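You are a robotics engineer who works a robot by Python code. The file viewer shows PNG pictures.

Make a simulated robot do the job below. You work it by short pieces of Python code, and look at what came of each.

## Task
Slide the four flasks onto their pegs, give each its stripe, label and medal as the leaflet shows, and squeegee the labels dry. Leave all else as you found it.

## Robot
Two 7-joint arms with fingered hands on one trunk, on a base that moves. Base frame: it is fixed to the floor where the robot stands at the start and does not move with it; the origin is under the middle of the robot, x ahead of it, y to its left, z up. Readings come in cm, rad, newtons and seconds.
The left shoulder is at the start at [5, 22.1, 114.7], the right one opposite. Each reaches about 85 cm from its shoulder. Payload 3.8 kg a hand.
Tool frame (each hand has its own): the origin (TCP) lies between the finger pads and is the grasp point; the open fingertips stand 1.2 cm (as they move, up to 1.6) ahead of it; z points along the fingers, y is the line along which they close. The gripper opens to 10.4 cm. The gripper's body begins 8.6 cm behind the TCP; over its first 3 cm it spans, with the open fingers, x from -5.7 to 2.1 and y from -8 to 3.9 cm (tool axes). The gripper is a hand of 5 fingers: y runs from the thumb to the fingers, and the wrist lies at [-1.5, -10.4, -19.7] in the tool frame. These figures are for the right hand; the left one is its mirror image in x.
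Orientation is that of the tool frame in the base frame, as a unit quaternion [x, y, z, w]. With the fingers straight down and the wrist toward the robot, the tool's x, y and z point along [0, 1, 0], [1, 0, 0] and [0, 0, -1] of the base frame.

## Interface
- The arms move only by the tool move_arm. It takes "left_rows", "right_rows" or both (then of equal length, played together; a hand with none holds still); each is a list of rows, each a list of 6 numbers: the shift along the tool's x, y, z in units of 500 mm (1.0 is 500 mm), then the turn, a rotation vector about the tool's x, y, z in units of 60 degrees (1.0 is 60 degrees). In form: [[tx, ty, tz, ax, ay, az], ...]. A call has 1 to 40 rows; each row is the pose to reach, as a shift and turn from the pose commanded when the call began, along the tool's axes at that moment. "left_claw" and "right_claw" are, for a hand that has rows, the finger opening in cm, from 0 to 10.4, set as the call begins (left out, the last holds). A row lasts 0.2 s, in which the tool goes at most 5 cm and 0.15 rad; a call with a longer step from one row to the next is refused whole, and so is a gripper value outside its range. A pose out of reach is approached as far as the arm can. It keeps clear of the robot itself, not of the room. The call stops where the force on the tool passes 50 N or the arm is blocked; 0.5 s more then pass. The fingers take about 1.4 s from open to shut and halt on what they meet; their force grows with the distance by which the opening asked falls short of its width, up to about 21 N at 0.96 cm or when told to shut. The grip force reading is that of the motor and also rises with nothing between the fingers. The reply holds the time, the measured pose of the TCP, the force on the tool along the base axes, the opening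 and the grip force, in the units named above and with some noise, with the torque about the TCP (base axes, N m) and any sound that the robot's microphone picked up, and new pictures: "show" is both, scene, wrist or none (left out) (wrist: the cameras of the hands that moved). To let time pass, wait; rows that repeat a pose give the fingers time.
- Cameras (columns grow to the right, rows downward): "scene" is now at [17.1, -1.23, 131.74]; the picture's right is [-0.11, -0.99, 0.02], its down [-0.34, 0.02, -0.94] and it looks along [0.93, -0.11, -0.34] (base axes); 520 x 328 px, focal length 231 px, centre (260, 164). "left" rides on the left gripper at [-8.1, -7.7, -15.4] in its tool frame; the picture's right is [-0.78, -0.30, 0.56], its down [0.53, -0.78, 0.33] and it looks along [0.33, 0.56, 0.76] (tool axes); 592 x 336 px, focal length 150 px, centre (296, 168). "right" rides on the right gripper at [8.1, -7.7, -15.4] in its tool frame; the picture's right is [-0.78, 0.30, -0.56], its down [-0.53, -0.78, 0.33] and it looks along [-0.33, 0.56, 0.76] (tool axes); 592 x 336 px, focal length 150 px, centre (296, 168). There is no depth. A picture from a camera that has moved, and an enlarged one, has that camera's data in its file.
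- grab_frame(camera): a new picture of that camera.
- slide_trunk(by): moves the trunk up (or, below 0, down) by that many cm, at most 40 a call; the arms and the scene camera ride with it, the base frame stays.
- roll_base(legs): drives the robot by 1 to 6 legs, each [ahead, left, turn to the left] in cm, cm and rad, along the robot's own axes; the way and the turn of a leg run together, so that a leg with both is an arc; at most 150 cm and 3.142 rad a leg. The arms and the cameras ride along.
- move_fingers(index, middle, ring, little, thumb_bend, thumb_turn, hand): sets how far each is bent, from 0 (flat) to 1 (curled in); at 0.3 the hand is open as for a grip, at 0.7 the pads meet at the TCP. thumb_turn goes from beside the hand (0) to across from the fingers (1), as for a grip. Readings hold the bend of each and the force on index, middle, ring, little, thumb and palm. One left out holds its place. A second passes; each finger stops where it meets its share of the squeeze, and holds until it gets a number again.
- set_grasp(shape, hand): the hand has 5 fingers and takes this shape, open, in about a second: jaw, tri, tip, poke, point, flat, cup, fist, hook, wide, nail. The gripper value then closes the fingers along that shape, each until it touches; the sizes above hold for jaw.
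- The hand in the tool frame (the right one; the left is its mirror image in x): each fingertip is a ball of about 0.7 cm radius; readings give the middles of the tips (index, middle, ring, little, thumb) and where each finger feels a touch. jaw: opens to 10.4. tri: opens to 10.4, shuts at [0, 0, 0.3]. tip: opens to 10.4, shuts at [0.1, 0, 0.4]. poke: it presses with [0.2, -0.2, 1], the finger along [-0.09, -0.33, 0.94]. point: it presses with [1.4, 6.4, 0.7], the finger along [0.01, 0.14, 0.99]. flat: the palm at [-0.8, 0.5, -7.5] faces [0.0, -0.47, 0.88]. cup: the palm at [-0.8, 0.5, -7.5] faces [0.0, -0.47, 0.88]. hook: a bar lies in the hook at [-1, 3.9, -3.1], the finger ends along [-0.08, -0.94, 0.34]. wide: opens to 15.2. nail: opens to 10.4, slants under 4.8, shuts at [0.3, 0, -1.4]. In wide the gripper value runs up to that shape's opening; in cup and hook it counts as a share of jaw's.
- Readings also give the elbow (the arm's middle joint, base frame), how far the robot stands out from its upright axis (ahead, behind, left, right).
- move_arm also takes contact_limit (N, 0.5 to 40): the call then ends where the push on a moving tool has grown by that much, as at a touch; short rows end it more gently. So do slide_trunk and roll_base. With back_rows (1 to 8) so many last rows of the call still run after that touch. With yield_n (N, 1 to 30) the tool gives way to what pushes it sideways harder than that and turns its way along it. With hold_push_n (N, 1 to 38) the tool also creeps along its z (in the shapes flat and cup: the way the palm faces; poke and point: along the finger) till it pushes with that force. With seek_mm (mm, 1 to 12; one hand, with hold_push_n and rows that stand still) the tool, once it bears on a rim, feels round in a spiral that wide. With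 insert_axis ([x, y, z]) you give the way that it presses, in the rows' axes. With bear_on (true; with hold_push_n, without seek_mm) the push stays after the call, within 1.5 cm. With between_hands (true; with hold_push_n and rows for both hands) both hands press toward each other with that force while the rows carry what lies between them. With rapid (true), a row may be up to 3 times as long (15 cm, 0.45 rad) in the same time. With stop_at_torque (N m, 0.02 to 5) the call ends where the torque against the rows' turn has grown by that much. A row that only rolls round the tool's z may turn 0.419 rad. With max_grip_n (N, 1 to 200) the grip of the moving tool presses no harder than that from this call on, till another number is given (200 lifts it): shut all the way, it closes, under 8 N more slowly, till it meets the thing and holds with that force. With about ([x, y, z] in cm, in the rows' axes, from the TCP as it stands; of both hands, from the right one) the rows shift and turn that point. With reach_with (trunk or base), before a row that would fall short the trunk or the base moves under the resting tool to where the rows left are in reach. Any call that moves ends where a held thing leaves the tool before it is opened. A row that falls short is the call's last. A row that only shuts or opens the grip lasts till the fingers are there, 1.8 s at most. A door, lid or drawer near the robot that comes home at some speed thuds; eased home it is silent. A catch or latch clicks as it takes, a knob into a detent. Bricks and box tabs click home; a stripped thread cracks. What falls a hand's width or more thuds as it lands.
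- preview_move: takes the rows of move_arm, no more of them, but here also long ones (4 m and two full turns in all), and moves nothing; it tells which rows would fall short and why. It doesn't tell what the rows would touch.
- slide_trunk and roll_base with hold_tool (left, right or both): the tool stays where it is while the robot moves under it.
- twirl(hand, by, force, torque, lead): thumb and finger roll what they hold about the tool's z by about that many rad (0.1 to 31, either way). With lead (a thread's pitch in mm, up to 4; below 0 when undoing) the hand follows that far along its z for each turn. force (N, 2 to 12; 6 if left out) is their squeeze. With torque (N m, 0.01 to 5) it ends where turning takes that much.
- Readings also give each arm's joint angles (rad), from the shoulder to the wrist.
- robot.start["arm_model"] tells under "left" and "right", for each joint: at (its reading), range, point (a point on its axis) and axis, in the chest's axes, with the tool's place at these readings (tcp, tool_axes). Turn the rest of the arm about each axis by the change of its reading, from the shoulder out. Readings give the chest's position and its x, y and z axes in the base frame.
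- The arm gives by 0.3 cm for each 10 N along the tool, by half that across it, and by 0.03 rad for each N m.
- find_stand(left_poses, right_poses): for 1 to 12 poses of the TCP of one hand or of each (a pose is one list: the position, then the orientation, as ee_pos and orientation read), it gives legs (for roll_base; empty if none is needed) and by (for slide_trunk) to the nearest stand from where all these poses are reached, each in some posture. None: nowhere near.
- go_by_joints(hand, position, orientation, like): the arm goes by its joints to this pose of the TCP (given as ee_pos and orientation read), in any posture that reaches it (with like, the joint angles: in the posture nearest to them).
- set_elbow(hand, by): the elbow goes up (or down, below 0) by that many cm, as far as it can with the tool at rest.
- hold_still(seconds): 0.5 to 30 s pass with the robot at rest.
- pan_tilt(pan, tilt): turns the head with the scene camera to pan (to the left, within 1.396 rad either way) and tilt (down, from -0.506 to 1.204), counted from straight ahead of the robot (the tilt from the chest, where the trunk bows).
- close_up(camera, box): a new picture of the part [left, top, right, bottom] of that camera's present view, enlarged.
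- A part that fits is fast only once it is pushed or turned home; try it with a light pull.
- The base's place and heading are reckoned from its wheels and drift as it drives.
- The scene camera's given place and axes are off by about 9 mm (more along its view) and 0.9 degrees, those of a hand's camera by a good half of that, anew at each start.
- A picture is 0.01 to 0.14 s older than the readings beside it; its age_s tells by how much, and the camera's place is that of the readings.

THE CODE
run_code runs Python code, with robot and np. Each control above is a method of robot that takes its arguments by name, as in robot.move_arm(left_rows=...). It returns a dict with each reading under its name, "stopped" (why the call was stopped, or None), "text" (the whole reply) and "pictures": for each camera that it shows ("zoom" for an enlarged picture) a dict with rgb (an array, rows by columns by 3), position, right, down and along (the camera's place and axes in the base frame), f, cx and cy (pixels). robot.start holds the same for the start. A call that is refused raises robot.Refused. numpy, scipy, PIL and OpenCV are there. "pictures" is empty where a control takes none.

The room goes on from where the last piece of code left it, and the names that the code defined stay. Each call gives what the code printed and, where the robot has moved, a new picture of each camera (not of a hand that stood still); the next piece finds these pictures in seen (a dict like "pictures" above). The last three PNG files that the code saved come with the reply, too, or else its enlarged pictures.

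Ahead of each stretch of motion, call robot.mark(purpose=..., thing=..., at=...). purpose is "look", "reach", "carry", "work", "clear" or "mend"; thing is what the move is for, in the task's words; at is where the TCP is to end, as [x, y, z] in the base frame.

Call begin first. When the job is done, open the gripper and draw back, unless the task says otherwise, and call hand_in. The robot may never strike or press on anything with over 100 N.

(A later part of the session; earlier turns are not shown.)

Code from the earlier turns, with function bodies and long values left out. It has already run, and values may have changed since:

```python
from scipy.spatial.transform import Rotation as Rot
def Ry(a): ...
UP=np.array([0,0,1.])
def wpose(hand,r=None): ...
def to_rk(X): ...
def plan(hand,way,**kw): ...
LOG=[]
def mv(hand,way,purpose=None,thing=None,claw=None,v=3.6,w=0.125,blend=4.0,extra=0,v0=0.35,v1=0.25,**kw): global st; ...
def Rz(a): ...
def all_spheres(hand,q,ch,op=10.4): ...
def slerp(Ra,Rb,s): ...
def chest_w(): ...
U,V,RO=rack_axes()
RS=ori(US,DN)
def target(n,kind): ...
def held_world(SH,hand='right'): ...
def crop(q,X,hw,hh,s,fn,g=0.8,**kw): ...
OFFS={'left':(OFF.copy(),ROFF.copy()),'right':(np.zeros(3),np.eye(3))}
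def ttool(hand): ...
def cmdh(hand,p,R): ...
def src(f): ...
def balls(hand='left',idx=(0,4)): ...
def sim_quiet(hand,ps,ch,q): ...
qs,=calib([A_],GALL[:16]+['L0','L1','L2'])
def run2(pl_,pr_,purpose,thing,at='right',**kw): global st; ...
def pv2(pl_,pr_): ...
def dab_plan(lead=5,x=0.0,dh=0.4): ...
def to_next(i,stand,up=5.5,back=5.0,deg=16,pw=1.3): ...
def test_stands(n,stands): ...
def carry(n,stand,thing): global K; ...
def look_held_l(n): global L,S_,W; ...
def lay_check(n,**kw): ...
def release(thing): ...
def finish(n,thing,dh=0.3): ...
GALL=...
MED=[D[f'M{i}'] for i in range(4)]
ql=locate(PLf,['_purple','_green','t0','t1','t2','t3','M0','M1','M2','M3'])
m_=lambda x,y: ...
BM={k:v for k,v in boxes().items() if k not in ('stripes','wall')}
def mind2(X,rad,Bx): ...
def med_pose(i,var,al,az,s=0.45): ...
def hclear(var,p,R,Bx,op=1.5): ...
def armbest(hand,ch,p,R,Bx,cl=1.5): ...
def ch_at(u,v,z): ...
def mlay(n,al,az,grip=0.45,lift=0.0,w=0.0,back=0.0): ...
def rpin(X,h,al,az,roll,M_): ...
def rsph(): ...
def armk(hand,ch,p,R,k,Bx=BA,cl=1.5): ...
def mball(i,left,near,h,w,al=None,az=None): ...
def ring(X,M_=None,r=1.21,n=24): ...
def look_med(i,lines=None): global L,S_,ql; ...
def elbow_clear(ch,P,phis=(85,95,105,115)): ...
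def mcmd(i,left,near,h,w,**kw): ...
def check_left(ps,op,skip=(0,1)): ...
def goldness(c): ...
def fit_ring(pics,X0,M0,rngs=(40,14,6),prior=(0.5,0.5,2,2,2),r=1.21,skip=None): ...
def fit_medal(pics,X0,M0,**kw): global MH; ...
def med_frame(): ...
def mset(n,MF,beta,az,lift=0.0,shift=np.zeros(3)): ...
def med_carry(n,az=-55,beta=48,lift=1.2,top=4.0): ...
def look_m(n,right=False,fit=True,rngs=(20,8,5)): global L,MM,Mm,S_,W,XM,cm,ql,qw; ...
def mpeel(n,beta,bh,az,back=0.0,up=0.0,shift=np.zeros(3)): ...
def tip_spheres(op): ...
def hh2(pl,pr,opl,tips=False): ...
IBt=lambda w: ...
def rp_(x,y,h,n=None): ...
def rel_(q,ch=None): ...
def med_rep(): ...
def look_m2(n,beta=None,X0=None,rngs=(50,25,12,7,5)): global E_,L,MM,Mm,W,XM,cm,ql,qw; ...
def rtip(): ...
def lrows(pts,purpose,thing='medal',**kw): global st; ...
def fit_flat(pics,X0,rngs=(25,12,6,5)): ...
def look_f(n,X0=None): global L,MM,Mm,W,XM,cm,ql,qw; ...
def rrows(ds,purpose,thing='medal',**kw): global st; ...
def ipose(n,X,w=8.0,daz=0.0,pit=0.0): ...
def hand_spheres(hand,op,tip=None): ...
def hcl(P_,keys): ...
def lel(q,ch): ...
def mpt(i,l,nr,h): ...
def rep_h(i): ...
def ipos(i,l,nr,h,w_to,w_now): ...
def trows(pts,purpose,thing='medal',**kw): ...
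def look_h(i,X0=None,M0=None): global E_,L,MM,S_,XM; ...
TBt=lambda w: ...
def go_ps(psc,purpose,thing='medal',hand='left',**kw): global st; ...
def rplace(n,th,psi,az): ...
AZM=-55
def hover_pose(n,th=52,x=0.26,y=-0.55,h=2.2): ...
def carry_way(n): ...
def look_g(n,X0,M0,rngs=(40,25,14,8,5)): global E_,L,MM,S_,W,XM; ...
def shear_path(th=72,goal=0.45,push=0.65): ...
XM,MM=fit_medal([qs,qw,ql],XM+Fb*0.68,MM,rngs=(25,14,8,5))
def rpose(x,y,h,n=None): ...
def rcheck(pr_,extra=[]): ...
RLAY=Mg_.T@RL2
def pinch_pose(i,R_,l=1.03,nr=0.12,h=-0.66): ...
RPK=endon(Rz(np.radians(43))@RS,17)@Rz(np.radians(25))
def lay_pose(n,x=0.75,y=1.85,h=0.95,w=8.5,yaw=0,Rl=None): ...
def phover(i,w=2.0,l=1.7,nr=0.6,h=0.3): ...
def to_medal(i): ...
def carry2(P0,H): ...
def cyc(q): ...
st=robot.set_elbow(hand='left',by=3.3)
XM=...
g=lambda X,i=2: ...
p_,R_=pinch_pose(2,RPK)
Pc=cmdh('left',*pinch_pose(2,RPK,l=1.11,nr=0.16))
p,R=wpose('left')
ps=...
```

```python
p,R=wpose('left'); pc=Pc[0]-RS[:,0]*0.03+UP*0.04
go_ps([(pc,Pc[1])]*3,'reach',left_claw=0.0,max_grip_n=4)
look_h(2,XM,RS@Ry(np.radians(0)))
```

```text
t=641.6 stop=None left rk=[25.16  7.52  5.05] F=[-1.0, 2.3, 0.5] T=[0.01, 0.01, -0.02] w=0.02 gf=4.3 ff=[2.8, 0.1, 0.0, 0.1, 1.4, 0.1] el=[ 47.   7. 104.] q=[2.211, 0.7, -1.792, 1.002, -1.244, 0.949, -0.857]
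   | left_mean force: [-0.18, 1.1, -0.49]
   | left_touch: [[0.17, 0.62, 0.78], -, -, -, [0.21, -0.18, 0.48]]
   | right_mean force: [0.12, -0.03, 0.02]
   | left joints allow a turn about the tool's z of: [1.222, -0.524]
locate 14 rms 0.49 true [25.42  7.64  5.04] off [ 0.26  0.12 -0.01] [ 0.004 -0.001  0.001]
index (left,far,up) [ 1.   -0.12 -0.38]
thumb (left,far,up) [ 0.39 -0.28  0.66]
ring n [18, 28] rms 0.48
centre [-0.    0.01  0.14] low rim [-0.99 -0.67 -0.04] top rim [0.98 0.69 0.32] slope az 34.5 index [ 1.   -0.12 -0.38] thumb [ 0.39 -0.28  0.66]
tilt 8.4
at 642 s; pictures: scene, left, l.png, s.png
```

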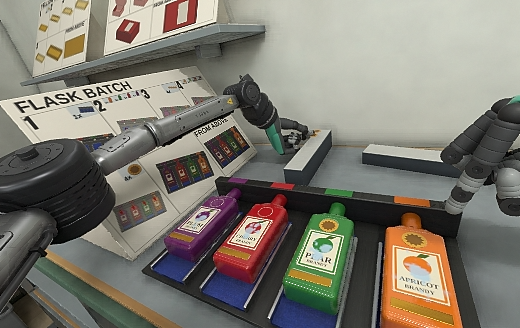

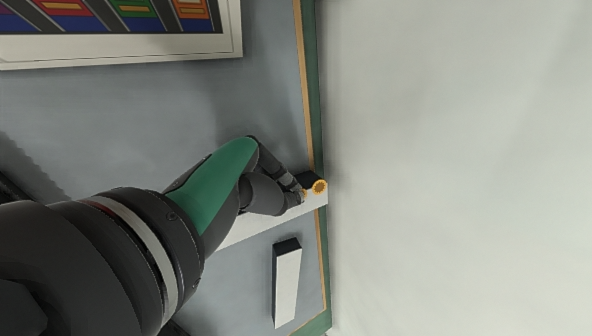

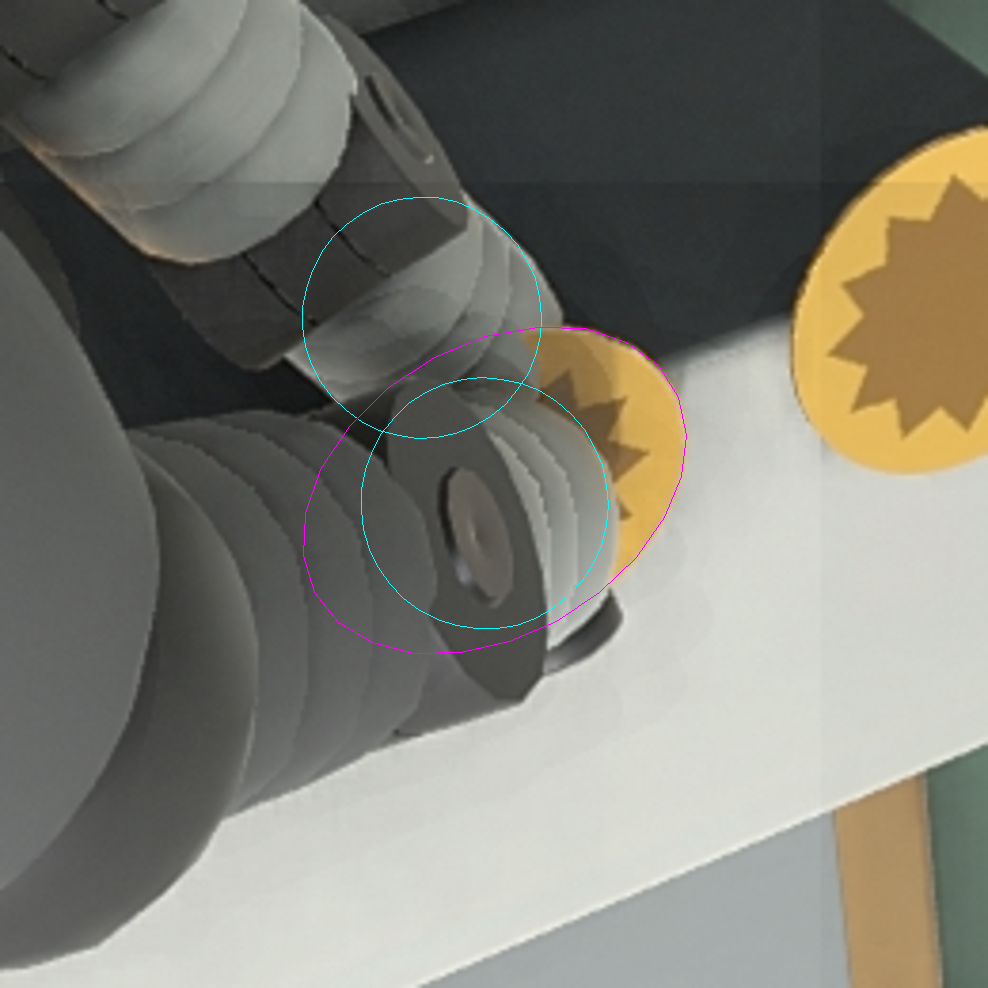

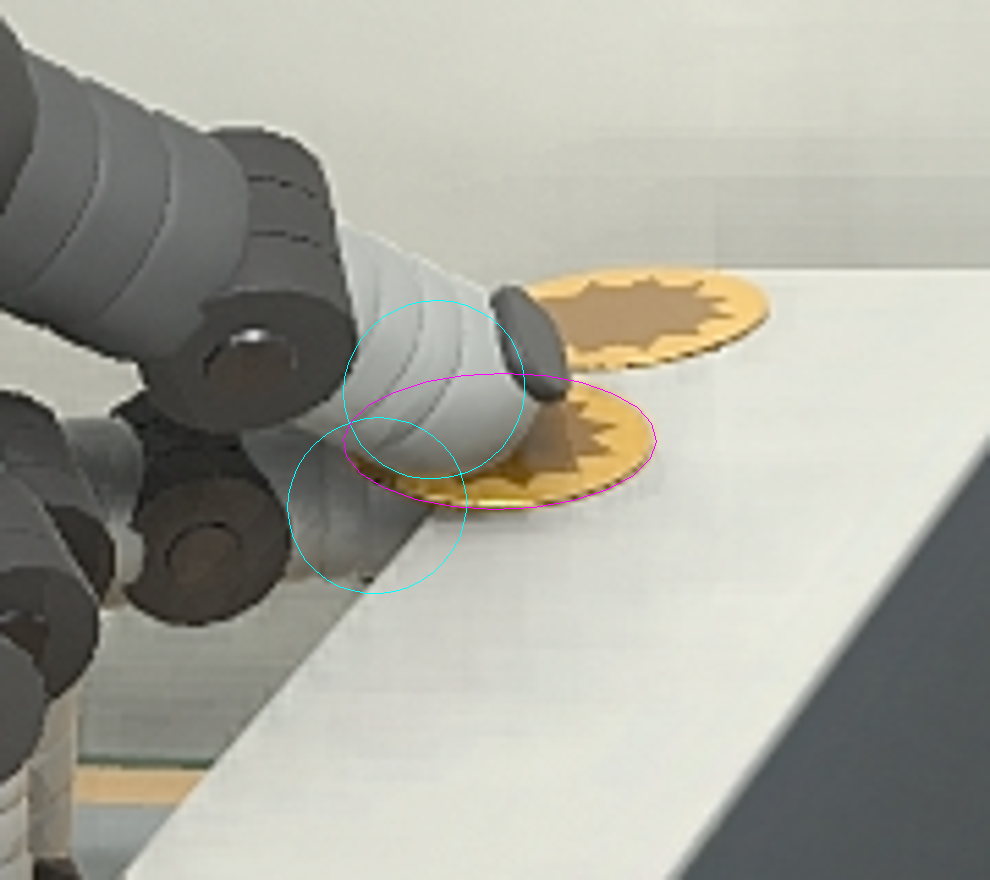

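```python
p,R=wpose('left')
ps=[(p+UP*a+RS[:,0]*b,R) for a,b in ((0.25,0.08),(0.7,0.15),(1.25,0.2),(1.6,0.25))]
go_ps(ps,'carry')
MG=['M3']; GALL=[k for k in GALL if k!='M2']
look_h(2,XM+UP*1.5+RS[:,0]*0.25,MM)
```

```text
t=643.3 stop=None left rk=[25.31  7.5   6.56] F=[-0.3, 0.0, 0.6] T=[0.01, -0.01, 0.0] w=0.02 gf=3.0 ff=[4.3, 0.0, 0.0, 0.0, 4.2, 0.0] el=[ 47.   6. 104.] q=[2.231, 0.689, -1.778, 0.977, -1.237, 0.983, -0.867]
   | left_touch: [[-0.25, -0.17, 0.44], -, -, -, [-0.04, -0.17, 0.42]]
   | left joints allow a turn about the tool's z of: [2.793, -0.349]
locate 12 rms 0.1 true [25.35  7.68  6.6 ] off [0.04 0.17 0.04] [0.003 0.    0.002]
index (left,far,up) [ 0.91 -0.18  1.6 ]
thumb (left,far,up) [ 0.43 -0.35  2.22]
ring n [12, 42] rms 1.07
centre [-0.82  0.23  1.16] low rim [-1.79 -0.48  1.01] top rim [0.15 0.94 1.3 ] slope az 36.1 index [ 0.91 -0.18  1.6 ] thumb [ 0.43 -0.35  2.22]
tilt 7.0
at 643 s; pictures: scene, left, l.png, s.png
```

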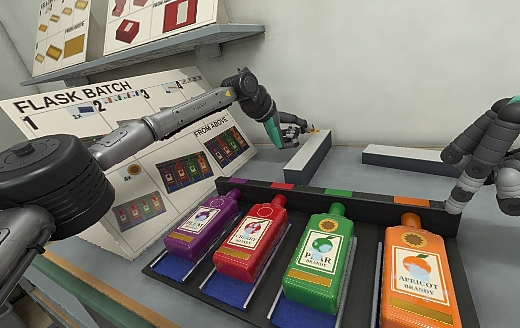

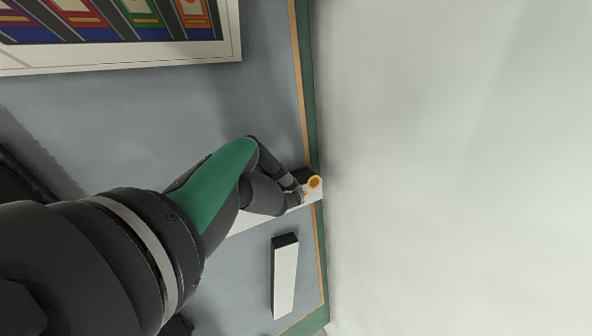

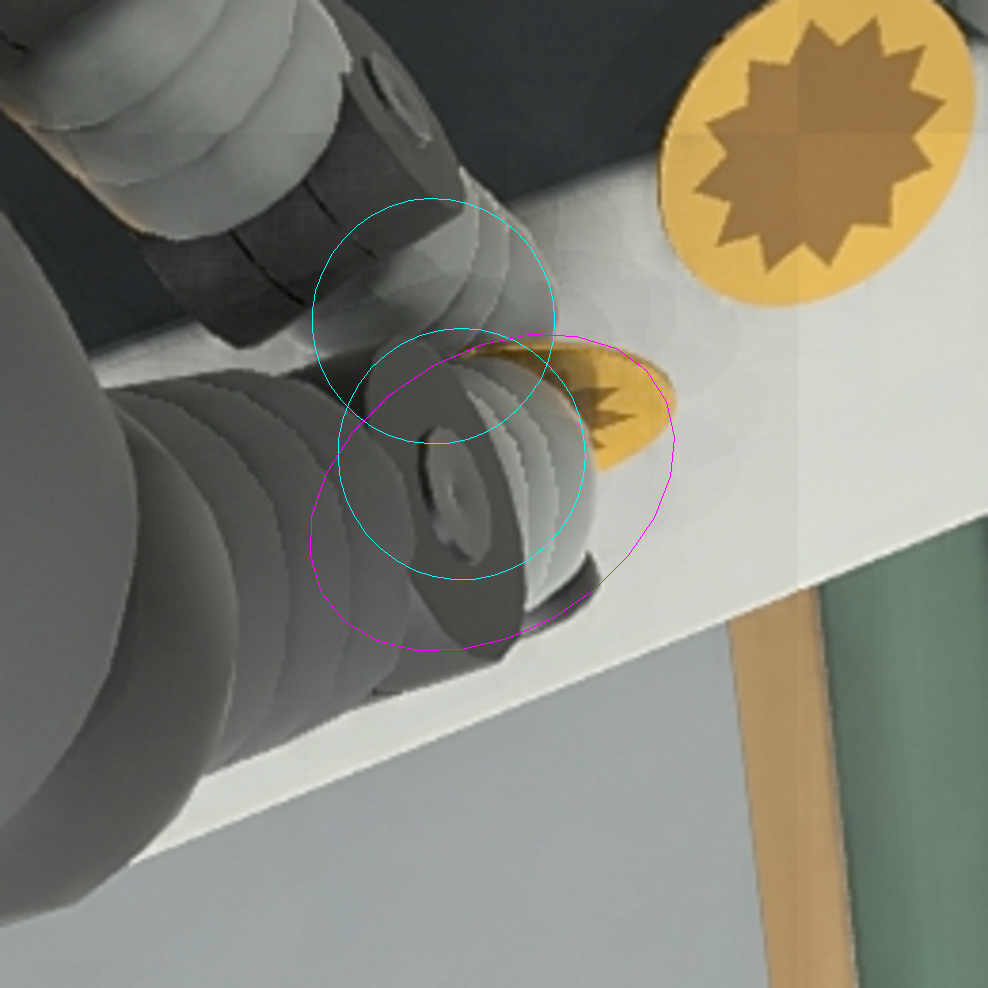

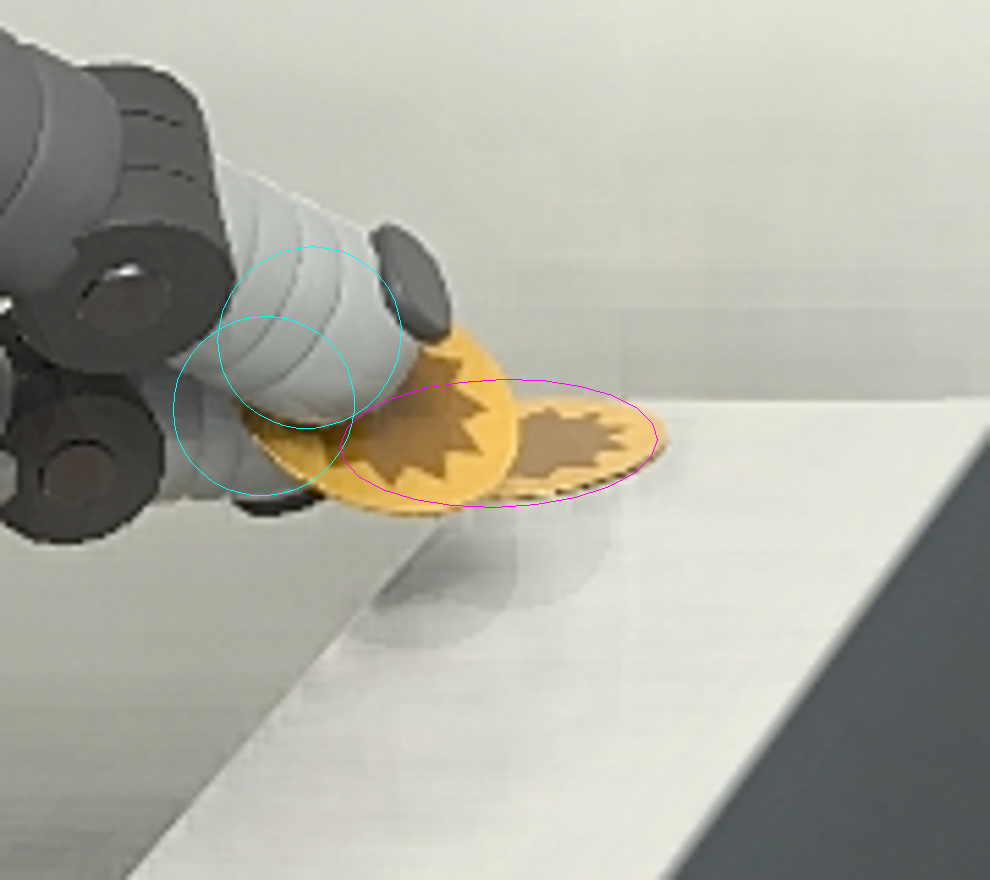

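```python
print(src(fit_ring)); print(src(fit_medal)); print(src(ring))
p,R=ttool('left')
best=None
for az in (0,30,60):
    M0=Rz(np.radians(az))@RS@Ry(np.radians(38))
    X0=MED[2]+RS[:,0]*0.25+UP*1.6
    try:
        X_,M_=fit_ring([ql,qs],X0,M0,rngs=(30,18,10,6)); print(az,g(X_),np.degrees(np.arccos(-M_[2,2])).round(1),(RS.T@M_[:,2]).round(2))
    except Exception as e: print(az,e)
print((RS.T@R[:,1]).round(2))
```

```text
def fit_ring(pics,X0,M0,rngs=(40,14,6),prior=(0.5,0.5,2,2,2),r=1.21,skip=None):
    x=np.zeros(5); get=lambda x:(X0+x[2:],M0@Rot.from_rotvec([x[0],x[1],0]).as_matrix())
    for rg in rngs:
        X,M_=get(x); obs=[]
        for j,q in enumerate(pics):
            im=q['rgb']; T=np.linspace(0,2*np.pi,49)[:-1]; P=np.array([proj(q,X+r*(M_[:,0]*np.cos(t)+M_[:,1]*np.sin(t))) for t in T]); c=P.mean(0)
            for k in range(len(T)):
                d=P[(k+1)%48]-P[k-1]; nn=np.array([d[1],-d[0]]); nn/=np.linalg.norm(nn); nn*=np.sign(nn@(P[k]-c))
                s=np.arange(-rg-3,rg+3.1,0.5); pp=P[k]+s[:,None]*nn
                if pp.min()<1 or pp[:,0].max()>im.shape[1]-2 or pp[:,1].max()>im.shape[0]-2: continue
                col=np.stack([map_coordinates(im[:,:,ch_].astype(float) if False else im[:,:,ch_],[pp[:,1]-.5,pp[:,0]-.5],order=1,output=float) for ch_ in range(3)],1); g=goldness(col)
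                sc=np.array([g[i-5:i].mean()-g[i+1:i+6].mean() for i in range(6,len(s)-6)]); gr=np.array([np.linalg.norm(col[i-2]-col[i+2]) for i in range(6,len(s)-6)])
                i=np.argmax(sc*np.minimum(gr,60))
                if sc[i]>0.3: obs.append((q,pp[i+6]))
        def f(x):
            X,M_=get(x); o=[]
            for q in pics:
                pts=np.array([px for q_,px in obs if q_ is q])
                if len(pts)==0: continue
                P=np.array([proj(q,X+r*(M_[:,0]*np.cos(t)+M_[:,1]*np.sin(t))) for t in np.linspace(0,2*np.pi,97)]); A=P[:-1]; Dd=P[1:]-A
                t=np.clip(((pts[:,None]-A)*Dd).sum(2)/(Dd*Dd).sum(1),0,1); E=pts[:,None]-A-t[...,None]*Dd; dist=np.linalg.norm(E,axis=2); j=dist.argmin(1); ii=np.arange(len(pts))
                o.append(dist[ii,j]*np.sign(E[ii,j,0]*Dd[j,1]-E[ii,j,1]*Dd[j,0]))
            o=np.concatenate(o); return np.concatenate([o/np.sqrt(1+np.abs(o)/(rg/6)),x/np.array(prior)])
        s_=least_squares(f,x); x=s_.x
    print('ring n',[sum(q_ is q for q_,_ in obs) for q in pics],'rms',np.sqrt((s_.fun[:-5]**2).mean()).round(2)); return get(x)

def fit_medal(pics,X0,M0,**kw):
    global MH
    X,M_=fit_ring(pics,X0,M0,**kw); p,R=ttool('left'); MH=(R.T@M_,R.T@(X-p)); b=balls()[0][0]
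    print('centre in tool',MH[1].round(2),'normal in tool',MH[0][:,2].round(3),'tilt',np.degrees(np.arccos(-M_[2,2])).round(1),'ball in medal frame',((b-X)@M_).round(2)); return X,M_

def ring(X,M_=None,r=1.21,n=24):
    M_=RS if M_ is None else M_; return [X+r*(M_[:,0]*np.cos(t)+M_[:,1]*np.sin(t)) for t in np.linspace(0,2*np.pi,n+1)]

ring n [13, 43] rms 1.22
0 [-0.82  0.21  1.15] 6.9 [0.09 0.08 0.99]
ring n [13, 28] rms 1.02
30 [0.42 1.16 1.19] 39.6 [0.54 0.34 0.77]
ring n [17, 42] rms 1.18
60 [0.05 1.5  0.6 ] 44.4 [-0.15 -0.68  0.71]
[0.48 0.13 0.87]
at 643 s; pictures: none, as the robot has not moved
```

```python
def frame_n(nv):
    z=nv/np.linalg.norm(nv); x=RS[:,0]-z*(z@RS[:,0]); x/=np.linalg.norm(x); return np.stack([x,np.cross(z,x),z],1)
M0=frame_n(RS@np.array([0.55,0.15,0.8])); X0=MED[2]+RS[:,0]*0.2+RS[:,1]*(-0.05)+UP*1.5
XM,MM=fit_medal([ql,qs],X0,M0,rngs=(16,10,6,5)); print(g(XM),(RS.T@MM[:,2]).round(2))
LN=[ring(XM,MM)]; L=crop(ql,XM,130,130,3.8,'l.png',lines=LN,balls=balls()); S_=crop(qs,XM,90,80,5.5,'s.png',lines=LN,balls=balls())
```

```text
ring n [18, 27] rms 0.46
centre in tool [ 0.2  -0.36  1.02] normal in tool [-0.168  0.983  0.08 ] tilt 36.2 ball in medal frame [ 0.77 -0.22  0.36]
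[ 0.05 -0.01  1.57] [0.51 0.3  0.81]
at 643 s; pictures: l.png, s.png
```

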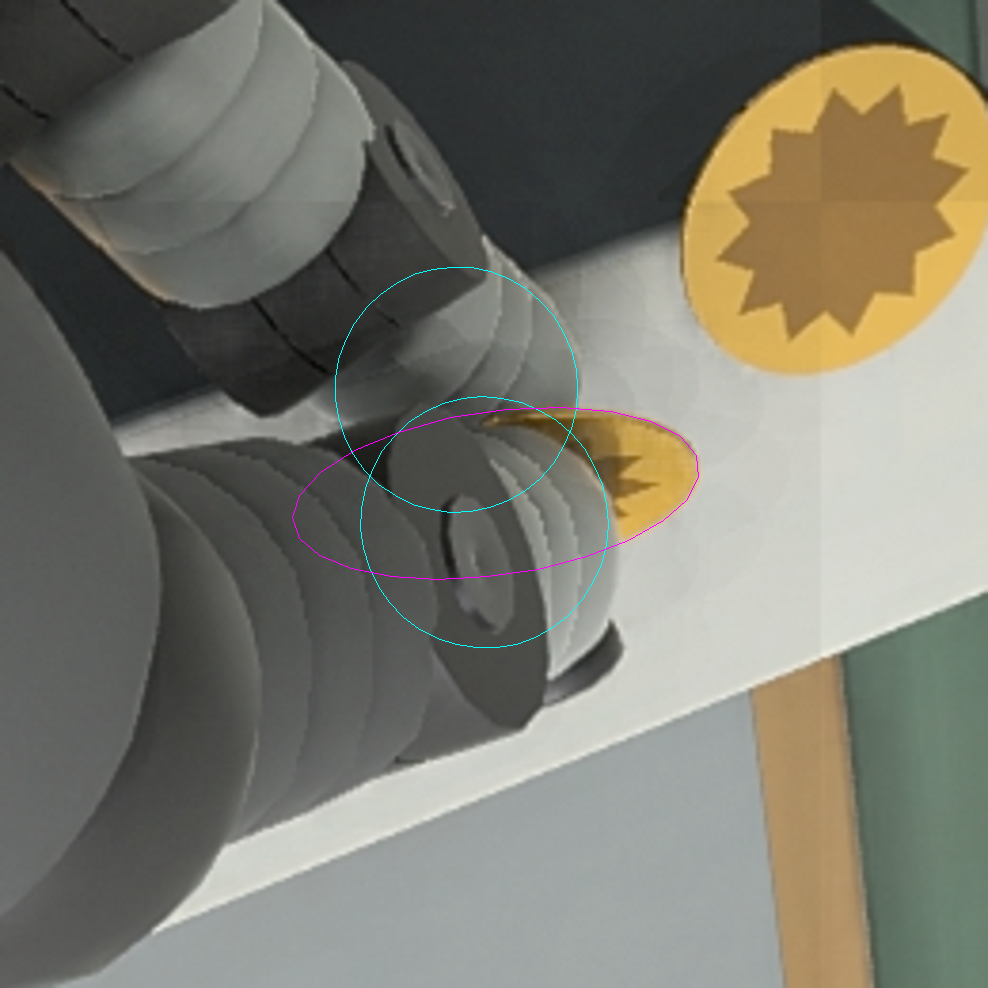

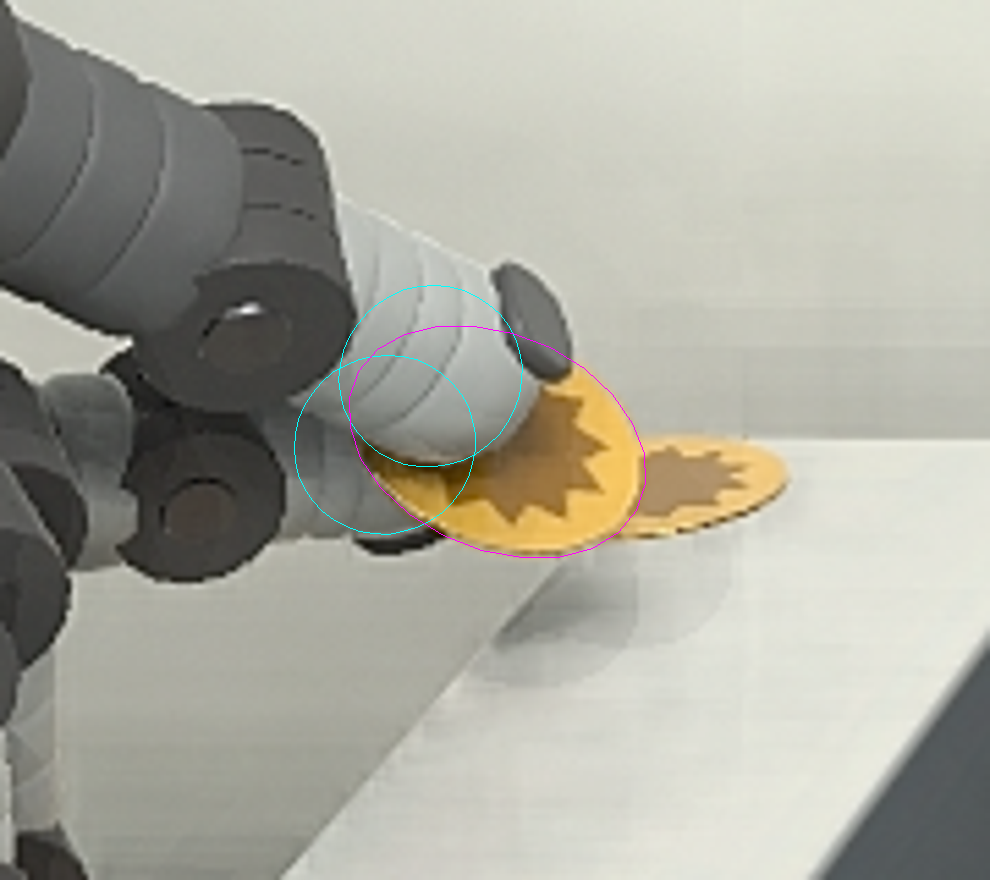

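```python
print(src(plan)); print(RLAY.round(2), AZM)
Mm,cm=target('red','m')
for w in (8.5,):
    H=cmdh('left',*lay_pose('red',h=2.6,w=w))
    way=carry2(wpose('left'),H); ps,rows=plan('left',way,v=3.6,w=0.125,blend=4.0,v0=0.35,v1=0.25); print(len(ps))
    print(check_left(ps,0.1))
    H2=cmdh('left',*lay_pose('red',h=0.95,w=w)); print(check_left(ps+[H2],8.5))
    print(check_left([H,H2],8.5))
    p_,R_=lay_pose('red',h=2.6,w=w); print('closed idx',(((p_+R_@IBt(0.1))-cm)@Mm*[1,1,-1]).round(2),'medal normal',(Mm.T@R_@MH[0][:,2]).round(2),'y',(Mm.T@R_[:,1]).round(2),'z',(Mm.T@R_[:,2]).round(2))
print(st['left_elbow'],lel(np.array(st['left_joint angles']),chest_w()))
```

```text
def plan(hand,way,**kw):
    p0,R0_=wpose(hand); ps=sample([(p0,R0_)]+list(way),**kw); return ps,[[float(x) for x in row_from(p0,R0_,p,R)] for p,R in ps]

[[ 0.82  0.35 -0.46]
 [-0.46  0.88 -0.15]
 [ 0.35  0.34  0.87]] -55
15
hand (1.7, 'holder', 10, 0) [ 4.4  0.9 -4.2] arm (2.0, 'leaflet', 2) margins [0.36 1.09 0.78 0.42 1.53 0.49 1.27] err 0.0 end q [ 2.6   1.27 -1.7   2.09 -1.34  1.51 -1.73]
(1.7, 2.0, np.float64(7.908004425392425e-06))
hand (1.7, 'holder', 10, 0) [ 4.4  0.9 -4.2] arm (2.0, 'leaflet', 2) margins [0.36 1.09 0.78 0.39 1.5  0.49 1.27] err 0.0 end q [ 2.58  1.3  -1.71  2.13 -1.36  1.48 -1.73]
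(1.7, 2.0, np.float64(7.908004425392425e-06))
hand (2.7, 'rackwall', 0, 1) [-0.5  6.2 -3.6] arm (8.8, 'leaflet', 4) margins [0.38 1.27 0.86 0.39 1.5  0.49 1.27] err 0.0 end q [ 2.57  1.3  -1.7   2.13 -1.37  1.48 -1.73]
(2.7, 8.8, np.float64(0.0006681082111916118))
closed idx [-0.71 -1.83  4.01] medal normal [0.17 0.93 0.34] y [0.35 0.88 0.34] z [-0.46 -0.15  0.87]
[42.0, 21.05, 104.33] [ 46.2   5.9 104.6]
at 643 s; pictures: none, as the robot has not moved
```

```python
for s_ in LOG[-42:]:
    print(round(s_['clock'],1),np.round(s_['left_joint angles'],2),np.round(s_['left_elbow'],1),round(s_['left_grip_width'],1),np.round(s_['chest position'],1),np.round(s_['right_joint angles'],2))
Q,m,E=sim_quiet('left',ps,chest_w(),np.array(st['left_joint angles']))
for q in Q: print(q.round(2),lel(q,chest_w()),mind2(*[x[-6:] for x in all_spheres('left',q,chest_w(),0.1)],BM))
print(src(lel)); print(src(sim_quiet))
```

```text
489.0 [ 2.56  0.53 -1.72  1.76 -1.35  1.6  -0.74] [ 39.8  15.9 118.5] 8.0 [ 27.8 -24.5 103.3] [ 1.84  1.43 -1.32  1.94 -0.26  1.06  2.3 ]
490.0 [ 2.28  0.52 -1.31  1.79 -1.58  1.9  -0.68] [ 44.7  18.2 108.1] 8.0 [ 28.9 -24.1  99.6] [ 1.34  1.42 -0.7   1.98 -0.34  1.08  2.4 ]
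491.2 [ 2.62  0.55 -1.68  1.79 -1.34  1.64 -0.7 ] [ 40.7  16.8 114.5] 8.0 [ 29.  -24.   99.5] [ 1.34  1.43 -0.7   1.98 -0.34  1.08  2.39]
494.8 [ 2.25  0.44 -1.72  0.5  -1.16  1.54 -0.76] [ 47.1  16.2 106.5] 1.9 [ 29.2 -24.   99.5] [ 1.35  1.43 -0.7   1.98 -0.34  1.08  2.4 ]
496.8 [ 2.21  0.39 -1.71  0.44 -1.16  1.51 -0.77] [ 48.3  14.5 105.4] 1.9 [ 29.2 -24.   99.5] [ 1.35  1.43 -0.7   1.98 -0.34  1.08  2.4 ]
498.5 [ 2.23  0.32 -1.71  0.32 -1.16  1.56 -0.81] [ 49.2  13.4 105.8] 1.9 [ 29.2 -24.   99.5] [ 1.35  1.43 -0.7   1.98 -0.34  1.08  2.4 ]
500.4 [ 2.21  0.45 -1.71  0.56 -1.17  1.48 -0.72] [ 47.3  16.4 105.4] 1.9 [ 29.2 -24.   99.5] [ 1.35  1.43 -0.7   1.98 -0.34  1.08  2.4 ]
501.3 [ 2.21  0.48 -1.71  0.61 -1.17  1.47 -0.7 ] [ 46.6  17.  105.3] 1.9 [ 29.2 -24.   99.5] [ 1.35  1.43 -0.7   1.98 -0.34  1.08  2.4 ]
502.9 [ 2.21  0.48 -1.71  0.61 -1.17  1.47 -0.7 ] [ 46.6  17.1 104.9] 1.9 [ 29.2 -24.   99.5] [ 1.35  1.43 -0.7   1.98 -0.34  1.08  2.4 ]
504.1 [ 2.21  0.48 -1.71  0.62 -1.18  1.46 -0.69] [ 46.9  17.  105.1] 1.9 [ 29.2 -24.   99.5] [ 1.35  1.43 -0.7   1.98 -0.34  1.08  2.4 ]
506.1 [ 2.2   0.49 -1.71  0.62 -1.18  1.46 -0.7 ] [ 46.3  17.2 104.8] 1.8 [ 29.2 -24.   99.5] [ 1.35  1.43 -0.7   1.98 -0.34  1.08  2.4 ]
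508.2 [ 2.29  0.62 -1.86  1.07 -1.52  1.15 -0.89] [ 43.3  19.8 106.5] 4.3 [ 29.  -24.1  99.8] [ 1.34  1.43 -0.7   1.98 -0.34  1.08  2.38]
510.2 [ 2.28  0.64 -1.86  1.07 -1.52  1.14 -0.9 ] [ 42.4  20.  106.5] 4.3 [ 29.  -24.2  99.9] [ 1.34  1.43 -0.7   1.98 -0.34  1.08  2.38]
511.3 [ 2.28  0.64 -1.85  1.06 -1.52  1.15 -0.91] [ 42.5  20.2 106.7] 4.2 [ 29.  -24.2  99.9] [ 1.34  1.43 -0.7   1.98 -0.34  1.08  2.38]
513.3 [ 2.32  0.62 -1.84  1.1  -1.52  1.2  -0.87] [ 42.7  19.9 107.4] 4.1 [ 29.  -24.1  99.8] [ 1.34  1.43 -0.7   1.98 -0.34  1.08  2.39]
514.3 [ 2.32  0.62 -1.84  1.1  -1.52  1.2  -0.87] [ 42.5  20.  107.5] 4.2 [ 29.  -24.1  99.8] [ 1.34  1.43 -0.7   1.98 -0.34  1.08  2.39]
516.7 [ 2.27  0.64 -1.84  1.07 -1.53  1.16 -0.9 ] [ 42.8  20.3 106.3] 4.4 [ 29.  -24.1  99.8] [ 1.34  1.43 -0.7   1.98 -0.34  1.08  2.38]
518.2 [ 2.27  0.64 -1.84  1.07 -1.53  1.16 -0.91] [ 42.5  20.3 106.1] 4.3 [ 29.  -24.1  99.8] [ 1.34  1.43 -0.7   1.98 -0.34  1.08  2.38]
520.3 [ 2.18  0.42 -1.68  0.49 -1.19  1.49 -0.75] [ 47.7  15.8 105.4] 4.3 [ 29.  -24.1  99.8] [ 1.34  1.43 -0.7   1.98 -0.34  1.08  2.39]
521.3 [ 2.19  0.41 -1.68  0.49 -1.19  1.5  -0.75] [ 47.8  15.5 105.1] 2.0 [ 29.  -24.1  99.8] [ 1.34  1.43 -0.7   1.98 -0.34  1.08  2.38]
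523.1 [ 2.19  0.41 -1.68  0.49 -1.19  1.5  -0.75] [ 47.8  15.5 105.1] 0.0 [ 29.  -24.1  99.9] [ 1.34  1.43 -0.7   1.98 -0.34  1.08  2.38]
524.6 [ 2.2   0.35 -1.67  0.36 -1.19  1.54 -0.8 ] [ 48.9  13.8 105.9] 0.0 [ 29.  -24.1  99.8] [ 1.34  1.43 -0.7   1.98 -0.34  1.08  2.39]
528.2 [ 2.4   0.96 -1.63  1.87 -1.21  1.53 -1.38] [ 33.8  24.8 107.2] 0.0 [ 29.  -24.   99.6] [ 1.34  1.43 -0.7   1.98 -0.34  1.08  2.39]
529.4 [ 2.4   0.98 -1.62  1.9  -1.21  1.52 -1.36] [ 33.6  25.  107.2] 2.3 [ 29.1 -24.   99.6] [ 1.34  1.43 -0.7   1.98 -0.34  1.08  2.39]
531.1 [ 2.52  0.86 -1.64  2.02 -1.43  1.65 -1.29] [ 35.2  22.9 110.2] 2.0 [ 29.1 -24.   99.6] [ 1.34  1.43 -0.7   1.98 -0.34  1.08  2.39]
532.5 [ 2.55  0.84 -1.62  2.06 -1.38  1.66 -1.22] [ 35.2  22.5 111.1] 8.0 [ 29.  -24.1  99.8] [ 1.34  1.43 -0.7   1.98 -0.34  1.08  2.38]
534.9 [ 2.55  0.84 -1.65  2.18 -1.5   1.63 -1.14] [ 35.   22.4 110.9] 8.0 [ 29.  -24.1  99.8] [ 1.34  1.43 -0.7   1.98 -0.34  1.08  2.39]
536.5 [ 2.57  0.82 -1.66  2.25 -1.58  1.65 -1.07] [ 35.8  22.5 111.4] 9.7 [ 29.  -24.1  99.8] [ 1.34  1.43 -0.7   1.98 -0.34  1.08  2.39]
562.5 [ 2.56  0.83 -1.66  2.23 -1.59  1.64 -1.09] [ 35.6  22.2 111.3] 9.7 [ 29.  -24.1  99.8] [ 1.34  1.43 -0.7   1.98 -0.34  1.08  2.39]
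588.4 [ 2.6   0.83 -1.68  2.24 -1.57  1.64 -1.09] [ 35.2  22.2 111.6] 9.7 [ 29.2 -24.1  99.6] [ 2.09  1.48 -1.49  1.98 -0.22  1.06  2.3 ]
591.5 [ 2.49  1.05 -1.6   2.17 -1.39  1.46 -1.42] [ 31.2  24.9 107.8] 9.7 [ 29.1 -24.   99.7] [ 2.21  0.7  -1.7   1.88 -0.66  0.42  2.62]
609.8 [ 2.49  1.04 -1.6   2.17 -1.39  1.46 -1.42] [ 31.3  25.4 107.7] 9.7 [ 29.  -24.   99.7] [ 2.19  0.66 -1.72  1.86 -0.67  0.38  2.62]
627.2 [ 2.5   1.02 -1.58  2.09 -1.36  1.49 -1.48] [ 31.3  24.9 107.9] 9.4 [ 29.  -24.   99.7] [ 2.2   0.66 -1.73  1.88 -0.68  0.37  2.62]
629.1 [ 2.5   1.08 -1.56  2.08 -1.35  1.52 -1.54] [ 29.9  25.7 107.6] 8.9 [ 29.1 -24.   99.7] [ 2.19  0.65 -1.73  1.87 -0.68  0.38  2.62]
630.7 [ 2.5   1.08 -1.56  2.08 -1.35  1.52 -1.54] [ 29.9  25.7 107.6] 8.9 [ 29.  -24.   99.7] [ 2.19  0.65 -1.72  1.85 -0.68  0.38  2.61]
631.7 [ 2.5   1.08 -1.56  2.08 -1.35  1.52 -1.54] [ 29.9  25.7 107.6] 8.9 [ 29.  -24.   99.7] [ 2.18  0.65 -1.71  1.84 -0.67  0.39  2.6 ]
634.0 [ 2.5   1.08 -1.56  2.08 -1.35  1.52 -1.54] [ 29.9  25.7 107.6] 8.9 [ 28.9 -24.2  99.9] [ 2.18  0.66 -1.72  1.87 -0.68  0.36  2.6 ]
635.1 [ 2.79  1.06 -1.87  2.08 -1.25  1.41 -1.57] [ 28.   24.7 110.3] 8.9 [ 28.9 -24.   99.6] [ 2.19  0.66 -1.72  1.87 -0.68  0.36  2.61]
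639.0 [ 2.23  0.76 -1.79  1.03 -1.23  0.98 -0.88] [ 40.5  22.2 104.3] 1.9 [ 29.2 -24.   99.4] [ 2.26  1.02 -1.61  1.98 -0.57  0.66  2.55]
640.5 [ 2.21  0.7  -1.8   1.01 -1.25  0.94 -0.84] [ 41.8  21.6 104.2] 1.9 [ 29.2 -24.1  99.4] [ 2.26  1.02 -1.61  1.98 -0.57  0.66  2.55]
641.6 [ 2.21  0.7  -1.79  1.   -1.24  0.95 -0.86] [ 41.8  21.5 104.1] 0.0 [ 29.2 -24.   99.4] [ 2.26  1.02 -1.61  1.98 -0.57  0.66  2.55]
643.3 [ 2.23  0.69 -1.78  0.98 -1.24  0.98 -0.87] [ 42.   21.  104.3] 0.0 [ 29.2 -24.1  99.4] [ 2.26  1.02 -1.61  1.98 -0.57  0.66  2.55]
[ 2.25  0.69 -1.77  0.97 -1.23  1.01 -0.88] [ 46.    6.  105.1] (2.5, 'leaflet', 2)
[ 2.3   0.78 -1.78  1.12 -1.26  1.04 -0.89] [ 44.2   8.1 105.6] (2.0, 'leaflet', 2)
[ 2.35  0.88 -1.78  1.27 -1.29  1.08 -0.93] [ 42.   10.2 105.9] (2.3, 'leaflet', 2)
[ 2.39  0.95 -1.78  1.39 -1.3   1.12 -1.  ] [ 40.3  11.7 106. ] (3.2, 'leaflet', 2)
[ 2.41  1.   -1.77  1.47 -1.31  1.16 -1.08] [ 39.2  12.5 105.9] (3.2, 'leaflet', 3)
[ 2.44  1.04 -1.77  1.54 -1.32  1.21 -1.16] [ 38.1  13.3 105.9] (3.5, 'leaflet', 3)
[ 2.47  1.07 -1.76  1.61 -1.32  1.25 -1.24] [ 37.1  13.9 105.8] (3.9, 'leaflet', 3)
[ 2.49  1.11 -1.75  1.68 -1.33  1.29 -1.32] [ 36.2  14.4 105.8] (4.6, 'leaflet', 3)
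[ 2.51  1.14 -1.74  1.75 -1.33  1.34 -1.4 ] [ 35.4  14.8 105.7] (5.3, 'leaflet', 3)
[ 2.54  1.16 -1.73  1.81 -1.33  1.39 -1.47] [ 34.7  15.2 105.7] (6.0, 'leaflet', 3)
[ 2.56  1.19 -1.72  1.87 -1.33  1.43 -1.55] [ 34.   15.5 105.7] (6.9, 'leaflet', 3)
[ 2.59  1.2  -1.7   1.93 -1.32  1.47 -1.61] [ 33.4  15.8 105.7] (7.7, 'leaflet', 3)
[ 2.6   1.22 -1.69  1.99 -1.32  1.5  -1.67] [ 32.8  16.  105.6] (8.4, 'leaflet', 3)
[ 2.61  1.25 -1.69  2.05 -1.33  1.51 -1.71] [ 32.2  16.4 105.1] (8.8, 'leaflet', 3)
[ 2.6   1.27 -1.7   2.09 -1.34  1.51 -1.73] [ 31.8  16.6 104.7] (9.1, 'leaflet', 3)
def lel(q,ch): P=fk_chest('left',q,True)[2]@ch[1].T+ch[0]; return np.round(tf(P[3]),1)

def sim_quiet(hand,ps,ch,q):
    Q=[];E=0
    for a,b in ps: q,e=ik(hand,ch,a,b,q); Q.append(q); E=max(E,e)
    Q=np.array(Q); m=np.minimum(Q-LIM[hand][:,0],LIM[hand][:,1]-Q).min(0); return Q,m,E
at 643 s; pictures: none, as the robot has not moved
```

```python
def carry3(P0,H,dv=-2.0,up=4.5,s=0.3):
    p,R=P0
    return [(p+UP*1.6-U*1.0+V*dv*0.3,slerp(R,H[1],0.03),1.2),(p+UP*up-U*9+V*dv,slerp(R,H[1],s),3.5),(H[0]+UP*1.8+U*2.5,slerp(R,H[1],0.93),2.5),H]
H=cmdh('left',*lay_pose('red',h=2.6,w=8.5))
for dv,up,s in ((0,4,0.15),(-2,4.5,0.15),(-2,4.5,0.35),(-4,4.5,0.3),(-2,6,0.3)):
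    way=carry3(wpose('left'),H,dv,up,s); ps,rows=plan('left',way,v=3.6,w=0.125,blend=4.0,v0=0.35,v1=0.25)
    Q,m,E=sim_quiet('left',ps,chest_w(),np.array(st['left_joint angles']))
    S=hand_spheres('left',0.1)[2:]
    print(dv,up,s,len(ps),[mind2(*[x[-6:] for x in all_spheres('left',q,chest_w(),0.1)],BM)[0] for q in Q[:8]],[mind2(p+S[:,:3]@R.T,S[:,3],BM)[0] for p,R in ps])
print(to_rk(wpose('left')[0]),to_rk(H[0]))
```

```text
0 4 0.15 15 [2.3, 2.0, 2.5, 3.3, 3.3, 3.6, 4.1, 4.6] [1.6, 2.5, 2.2, 1.8, 2.9, 4.6, 3.7, 3.2, 3.4, 3.9, 4.5, 5.3, 5.3, 4.4, 3.6]
-2 4.5 0.15 15 [2.4, 2.2, 2.5, 3.3, 4.0, 4.1, 4.4, 4.9] [1.2, 1.7, 2.3, 2.7, 3.5, 3.9, 4.0, 3.5, 3.6, 4.0, 4.6, 5.3, 5.4, 4.4, 3.6]
-2 4.5 0.35 15 [2.4, 2.3, 2.3, 2.4, 2.7, 3.1, 3.7, 4.5] [1.2, 1.9, 2.5, 2.8, 3.3, 4.3, 4.6, 4.8, 4.3, 4.2, 4.6, 5.3, 5.3, 4.4, 3.6]
-4 4.5 0.3 15 [2.5, 2.4, 2.5, 2.7, 3.0, 3.4, 4.1, 4.9] [0.8, 1.0, 1.5, 2.2, 2.9, 3.5, 3.9, 4.2, 3.9, 4.1, 4.6, 5.3, 5.3, 4.4, 3.6]
-2 6 0.3 15 [2.4, 2.4, 2.5, 2.8, 3.2, 3.6, 4.3, 4.8] [1.2, 2.0, 2.3, 2.1, 3.0, 4.5, 5.5, 5.3, 4.6, 4.7, 5.0, 5.5, 5.3, 4.4, 3.6]
[25.311  7.503  6.56 ] [-8.267  3.871  8.787]
at 643 s; pictures: none, as the robot has not moved
```

```python
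way=carry3(wpose('left'),H,-2,4.5,0.15)
mv('left',way,'carry','medal')
print(st['left_elbow'],lel(np.array(st['left_joint angles']),chest_w()))
look_m('red',right=True,fit=True,rngs=(25,12,7,5))
```

```text
t=646.9 stop=None left rk=[-8.33  4.    8.87] F=[0.5, 0.2, -1.0] T=[0.01, -0.01, 0.02] w=0.02 gf=2.7 ff=[4.4, 0.0, 0.0, 0.1, 4.4, 0.1] el=[ 32.  17. 105.] q=[2.608, 1.279, -1.696, 2.096, -1.333, 1.515, -1.74]
   | left_touch: [[-0.09, -0.22, 0.35], -, -, -, [-0.09, -0.23, 0.43]]
   | left joints allow a turn about the tool's z of: [0.873, -1.92]
   rows 15 err [-0.06  0.13  0.08] [-0.001  0.    -0.004]
[24.75, 26.72, 104.76] [ 31.6  16.7 104.7]
locate 102 rms 0.84 true [-8.13  4.18  8.7 ] off [ 0.2   0.17 -0.17] [ 0.005 -0.008 -0.004]
locate 89 rms 0.67 true [ -7.45 -16.71  10.79] off [0.01 0.22 0.  ] [-0.006 -0.001 -0.003]
ring n [21, 34, 31] rms 0.8
centre in tool [ 0.03 -0.45  0.87] normal in tool [-0.174  0.983  0.053] tilt 72.0 ball in medal frame [ 0.53 -0.28  0.45]
low rim (left,far,up) [-1.27 -3.05  2.57] -> flat centre [-1.06 -1.86]
index (left,far,up) [-0.92 -2.12  4.13]
thumb (left,far,up) [-1.06 -2.89  4.35]
at 647 s; pictures: scene, left, l.png, s.png, w.png
```

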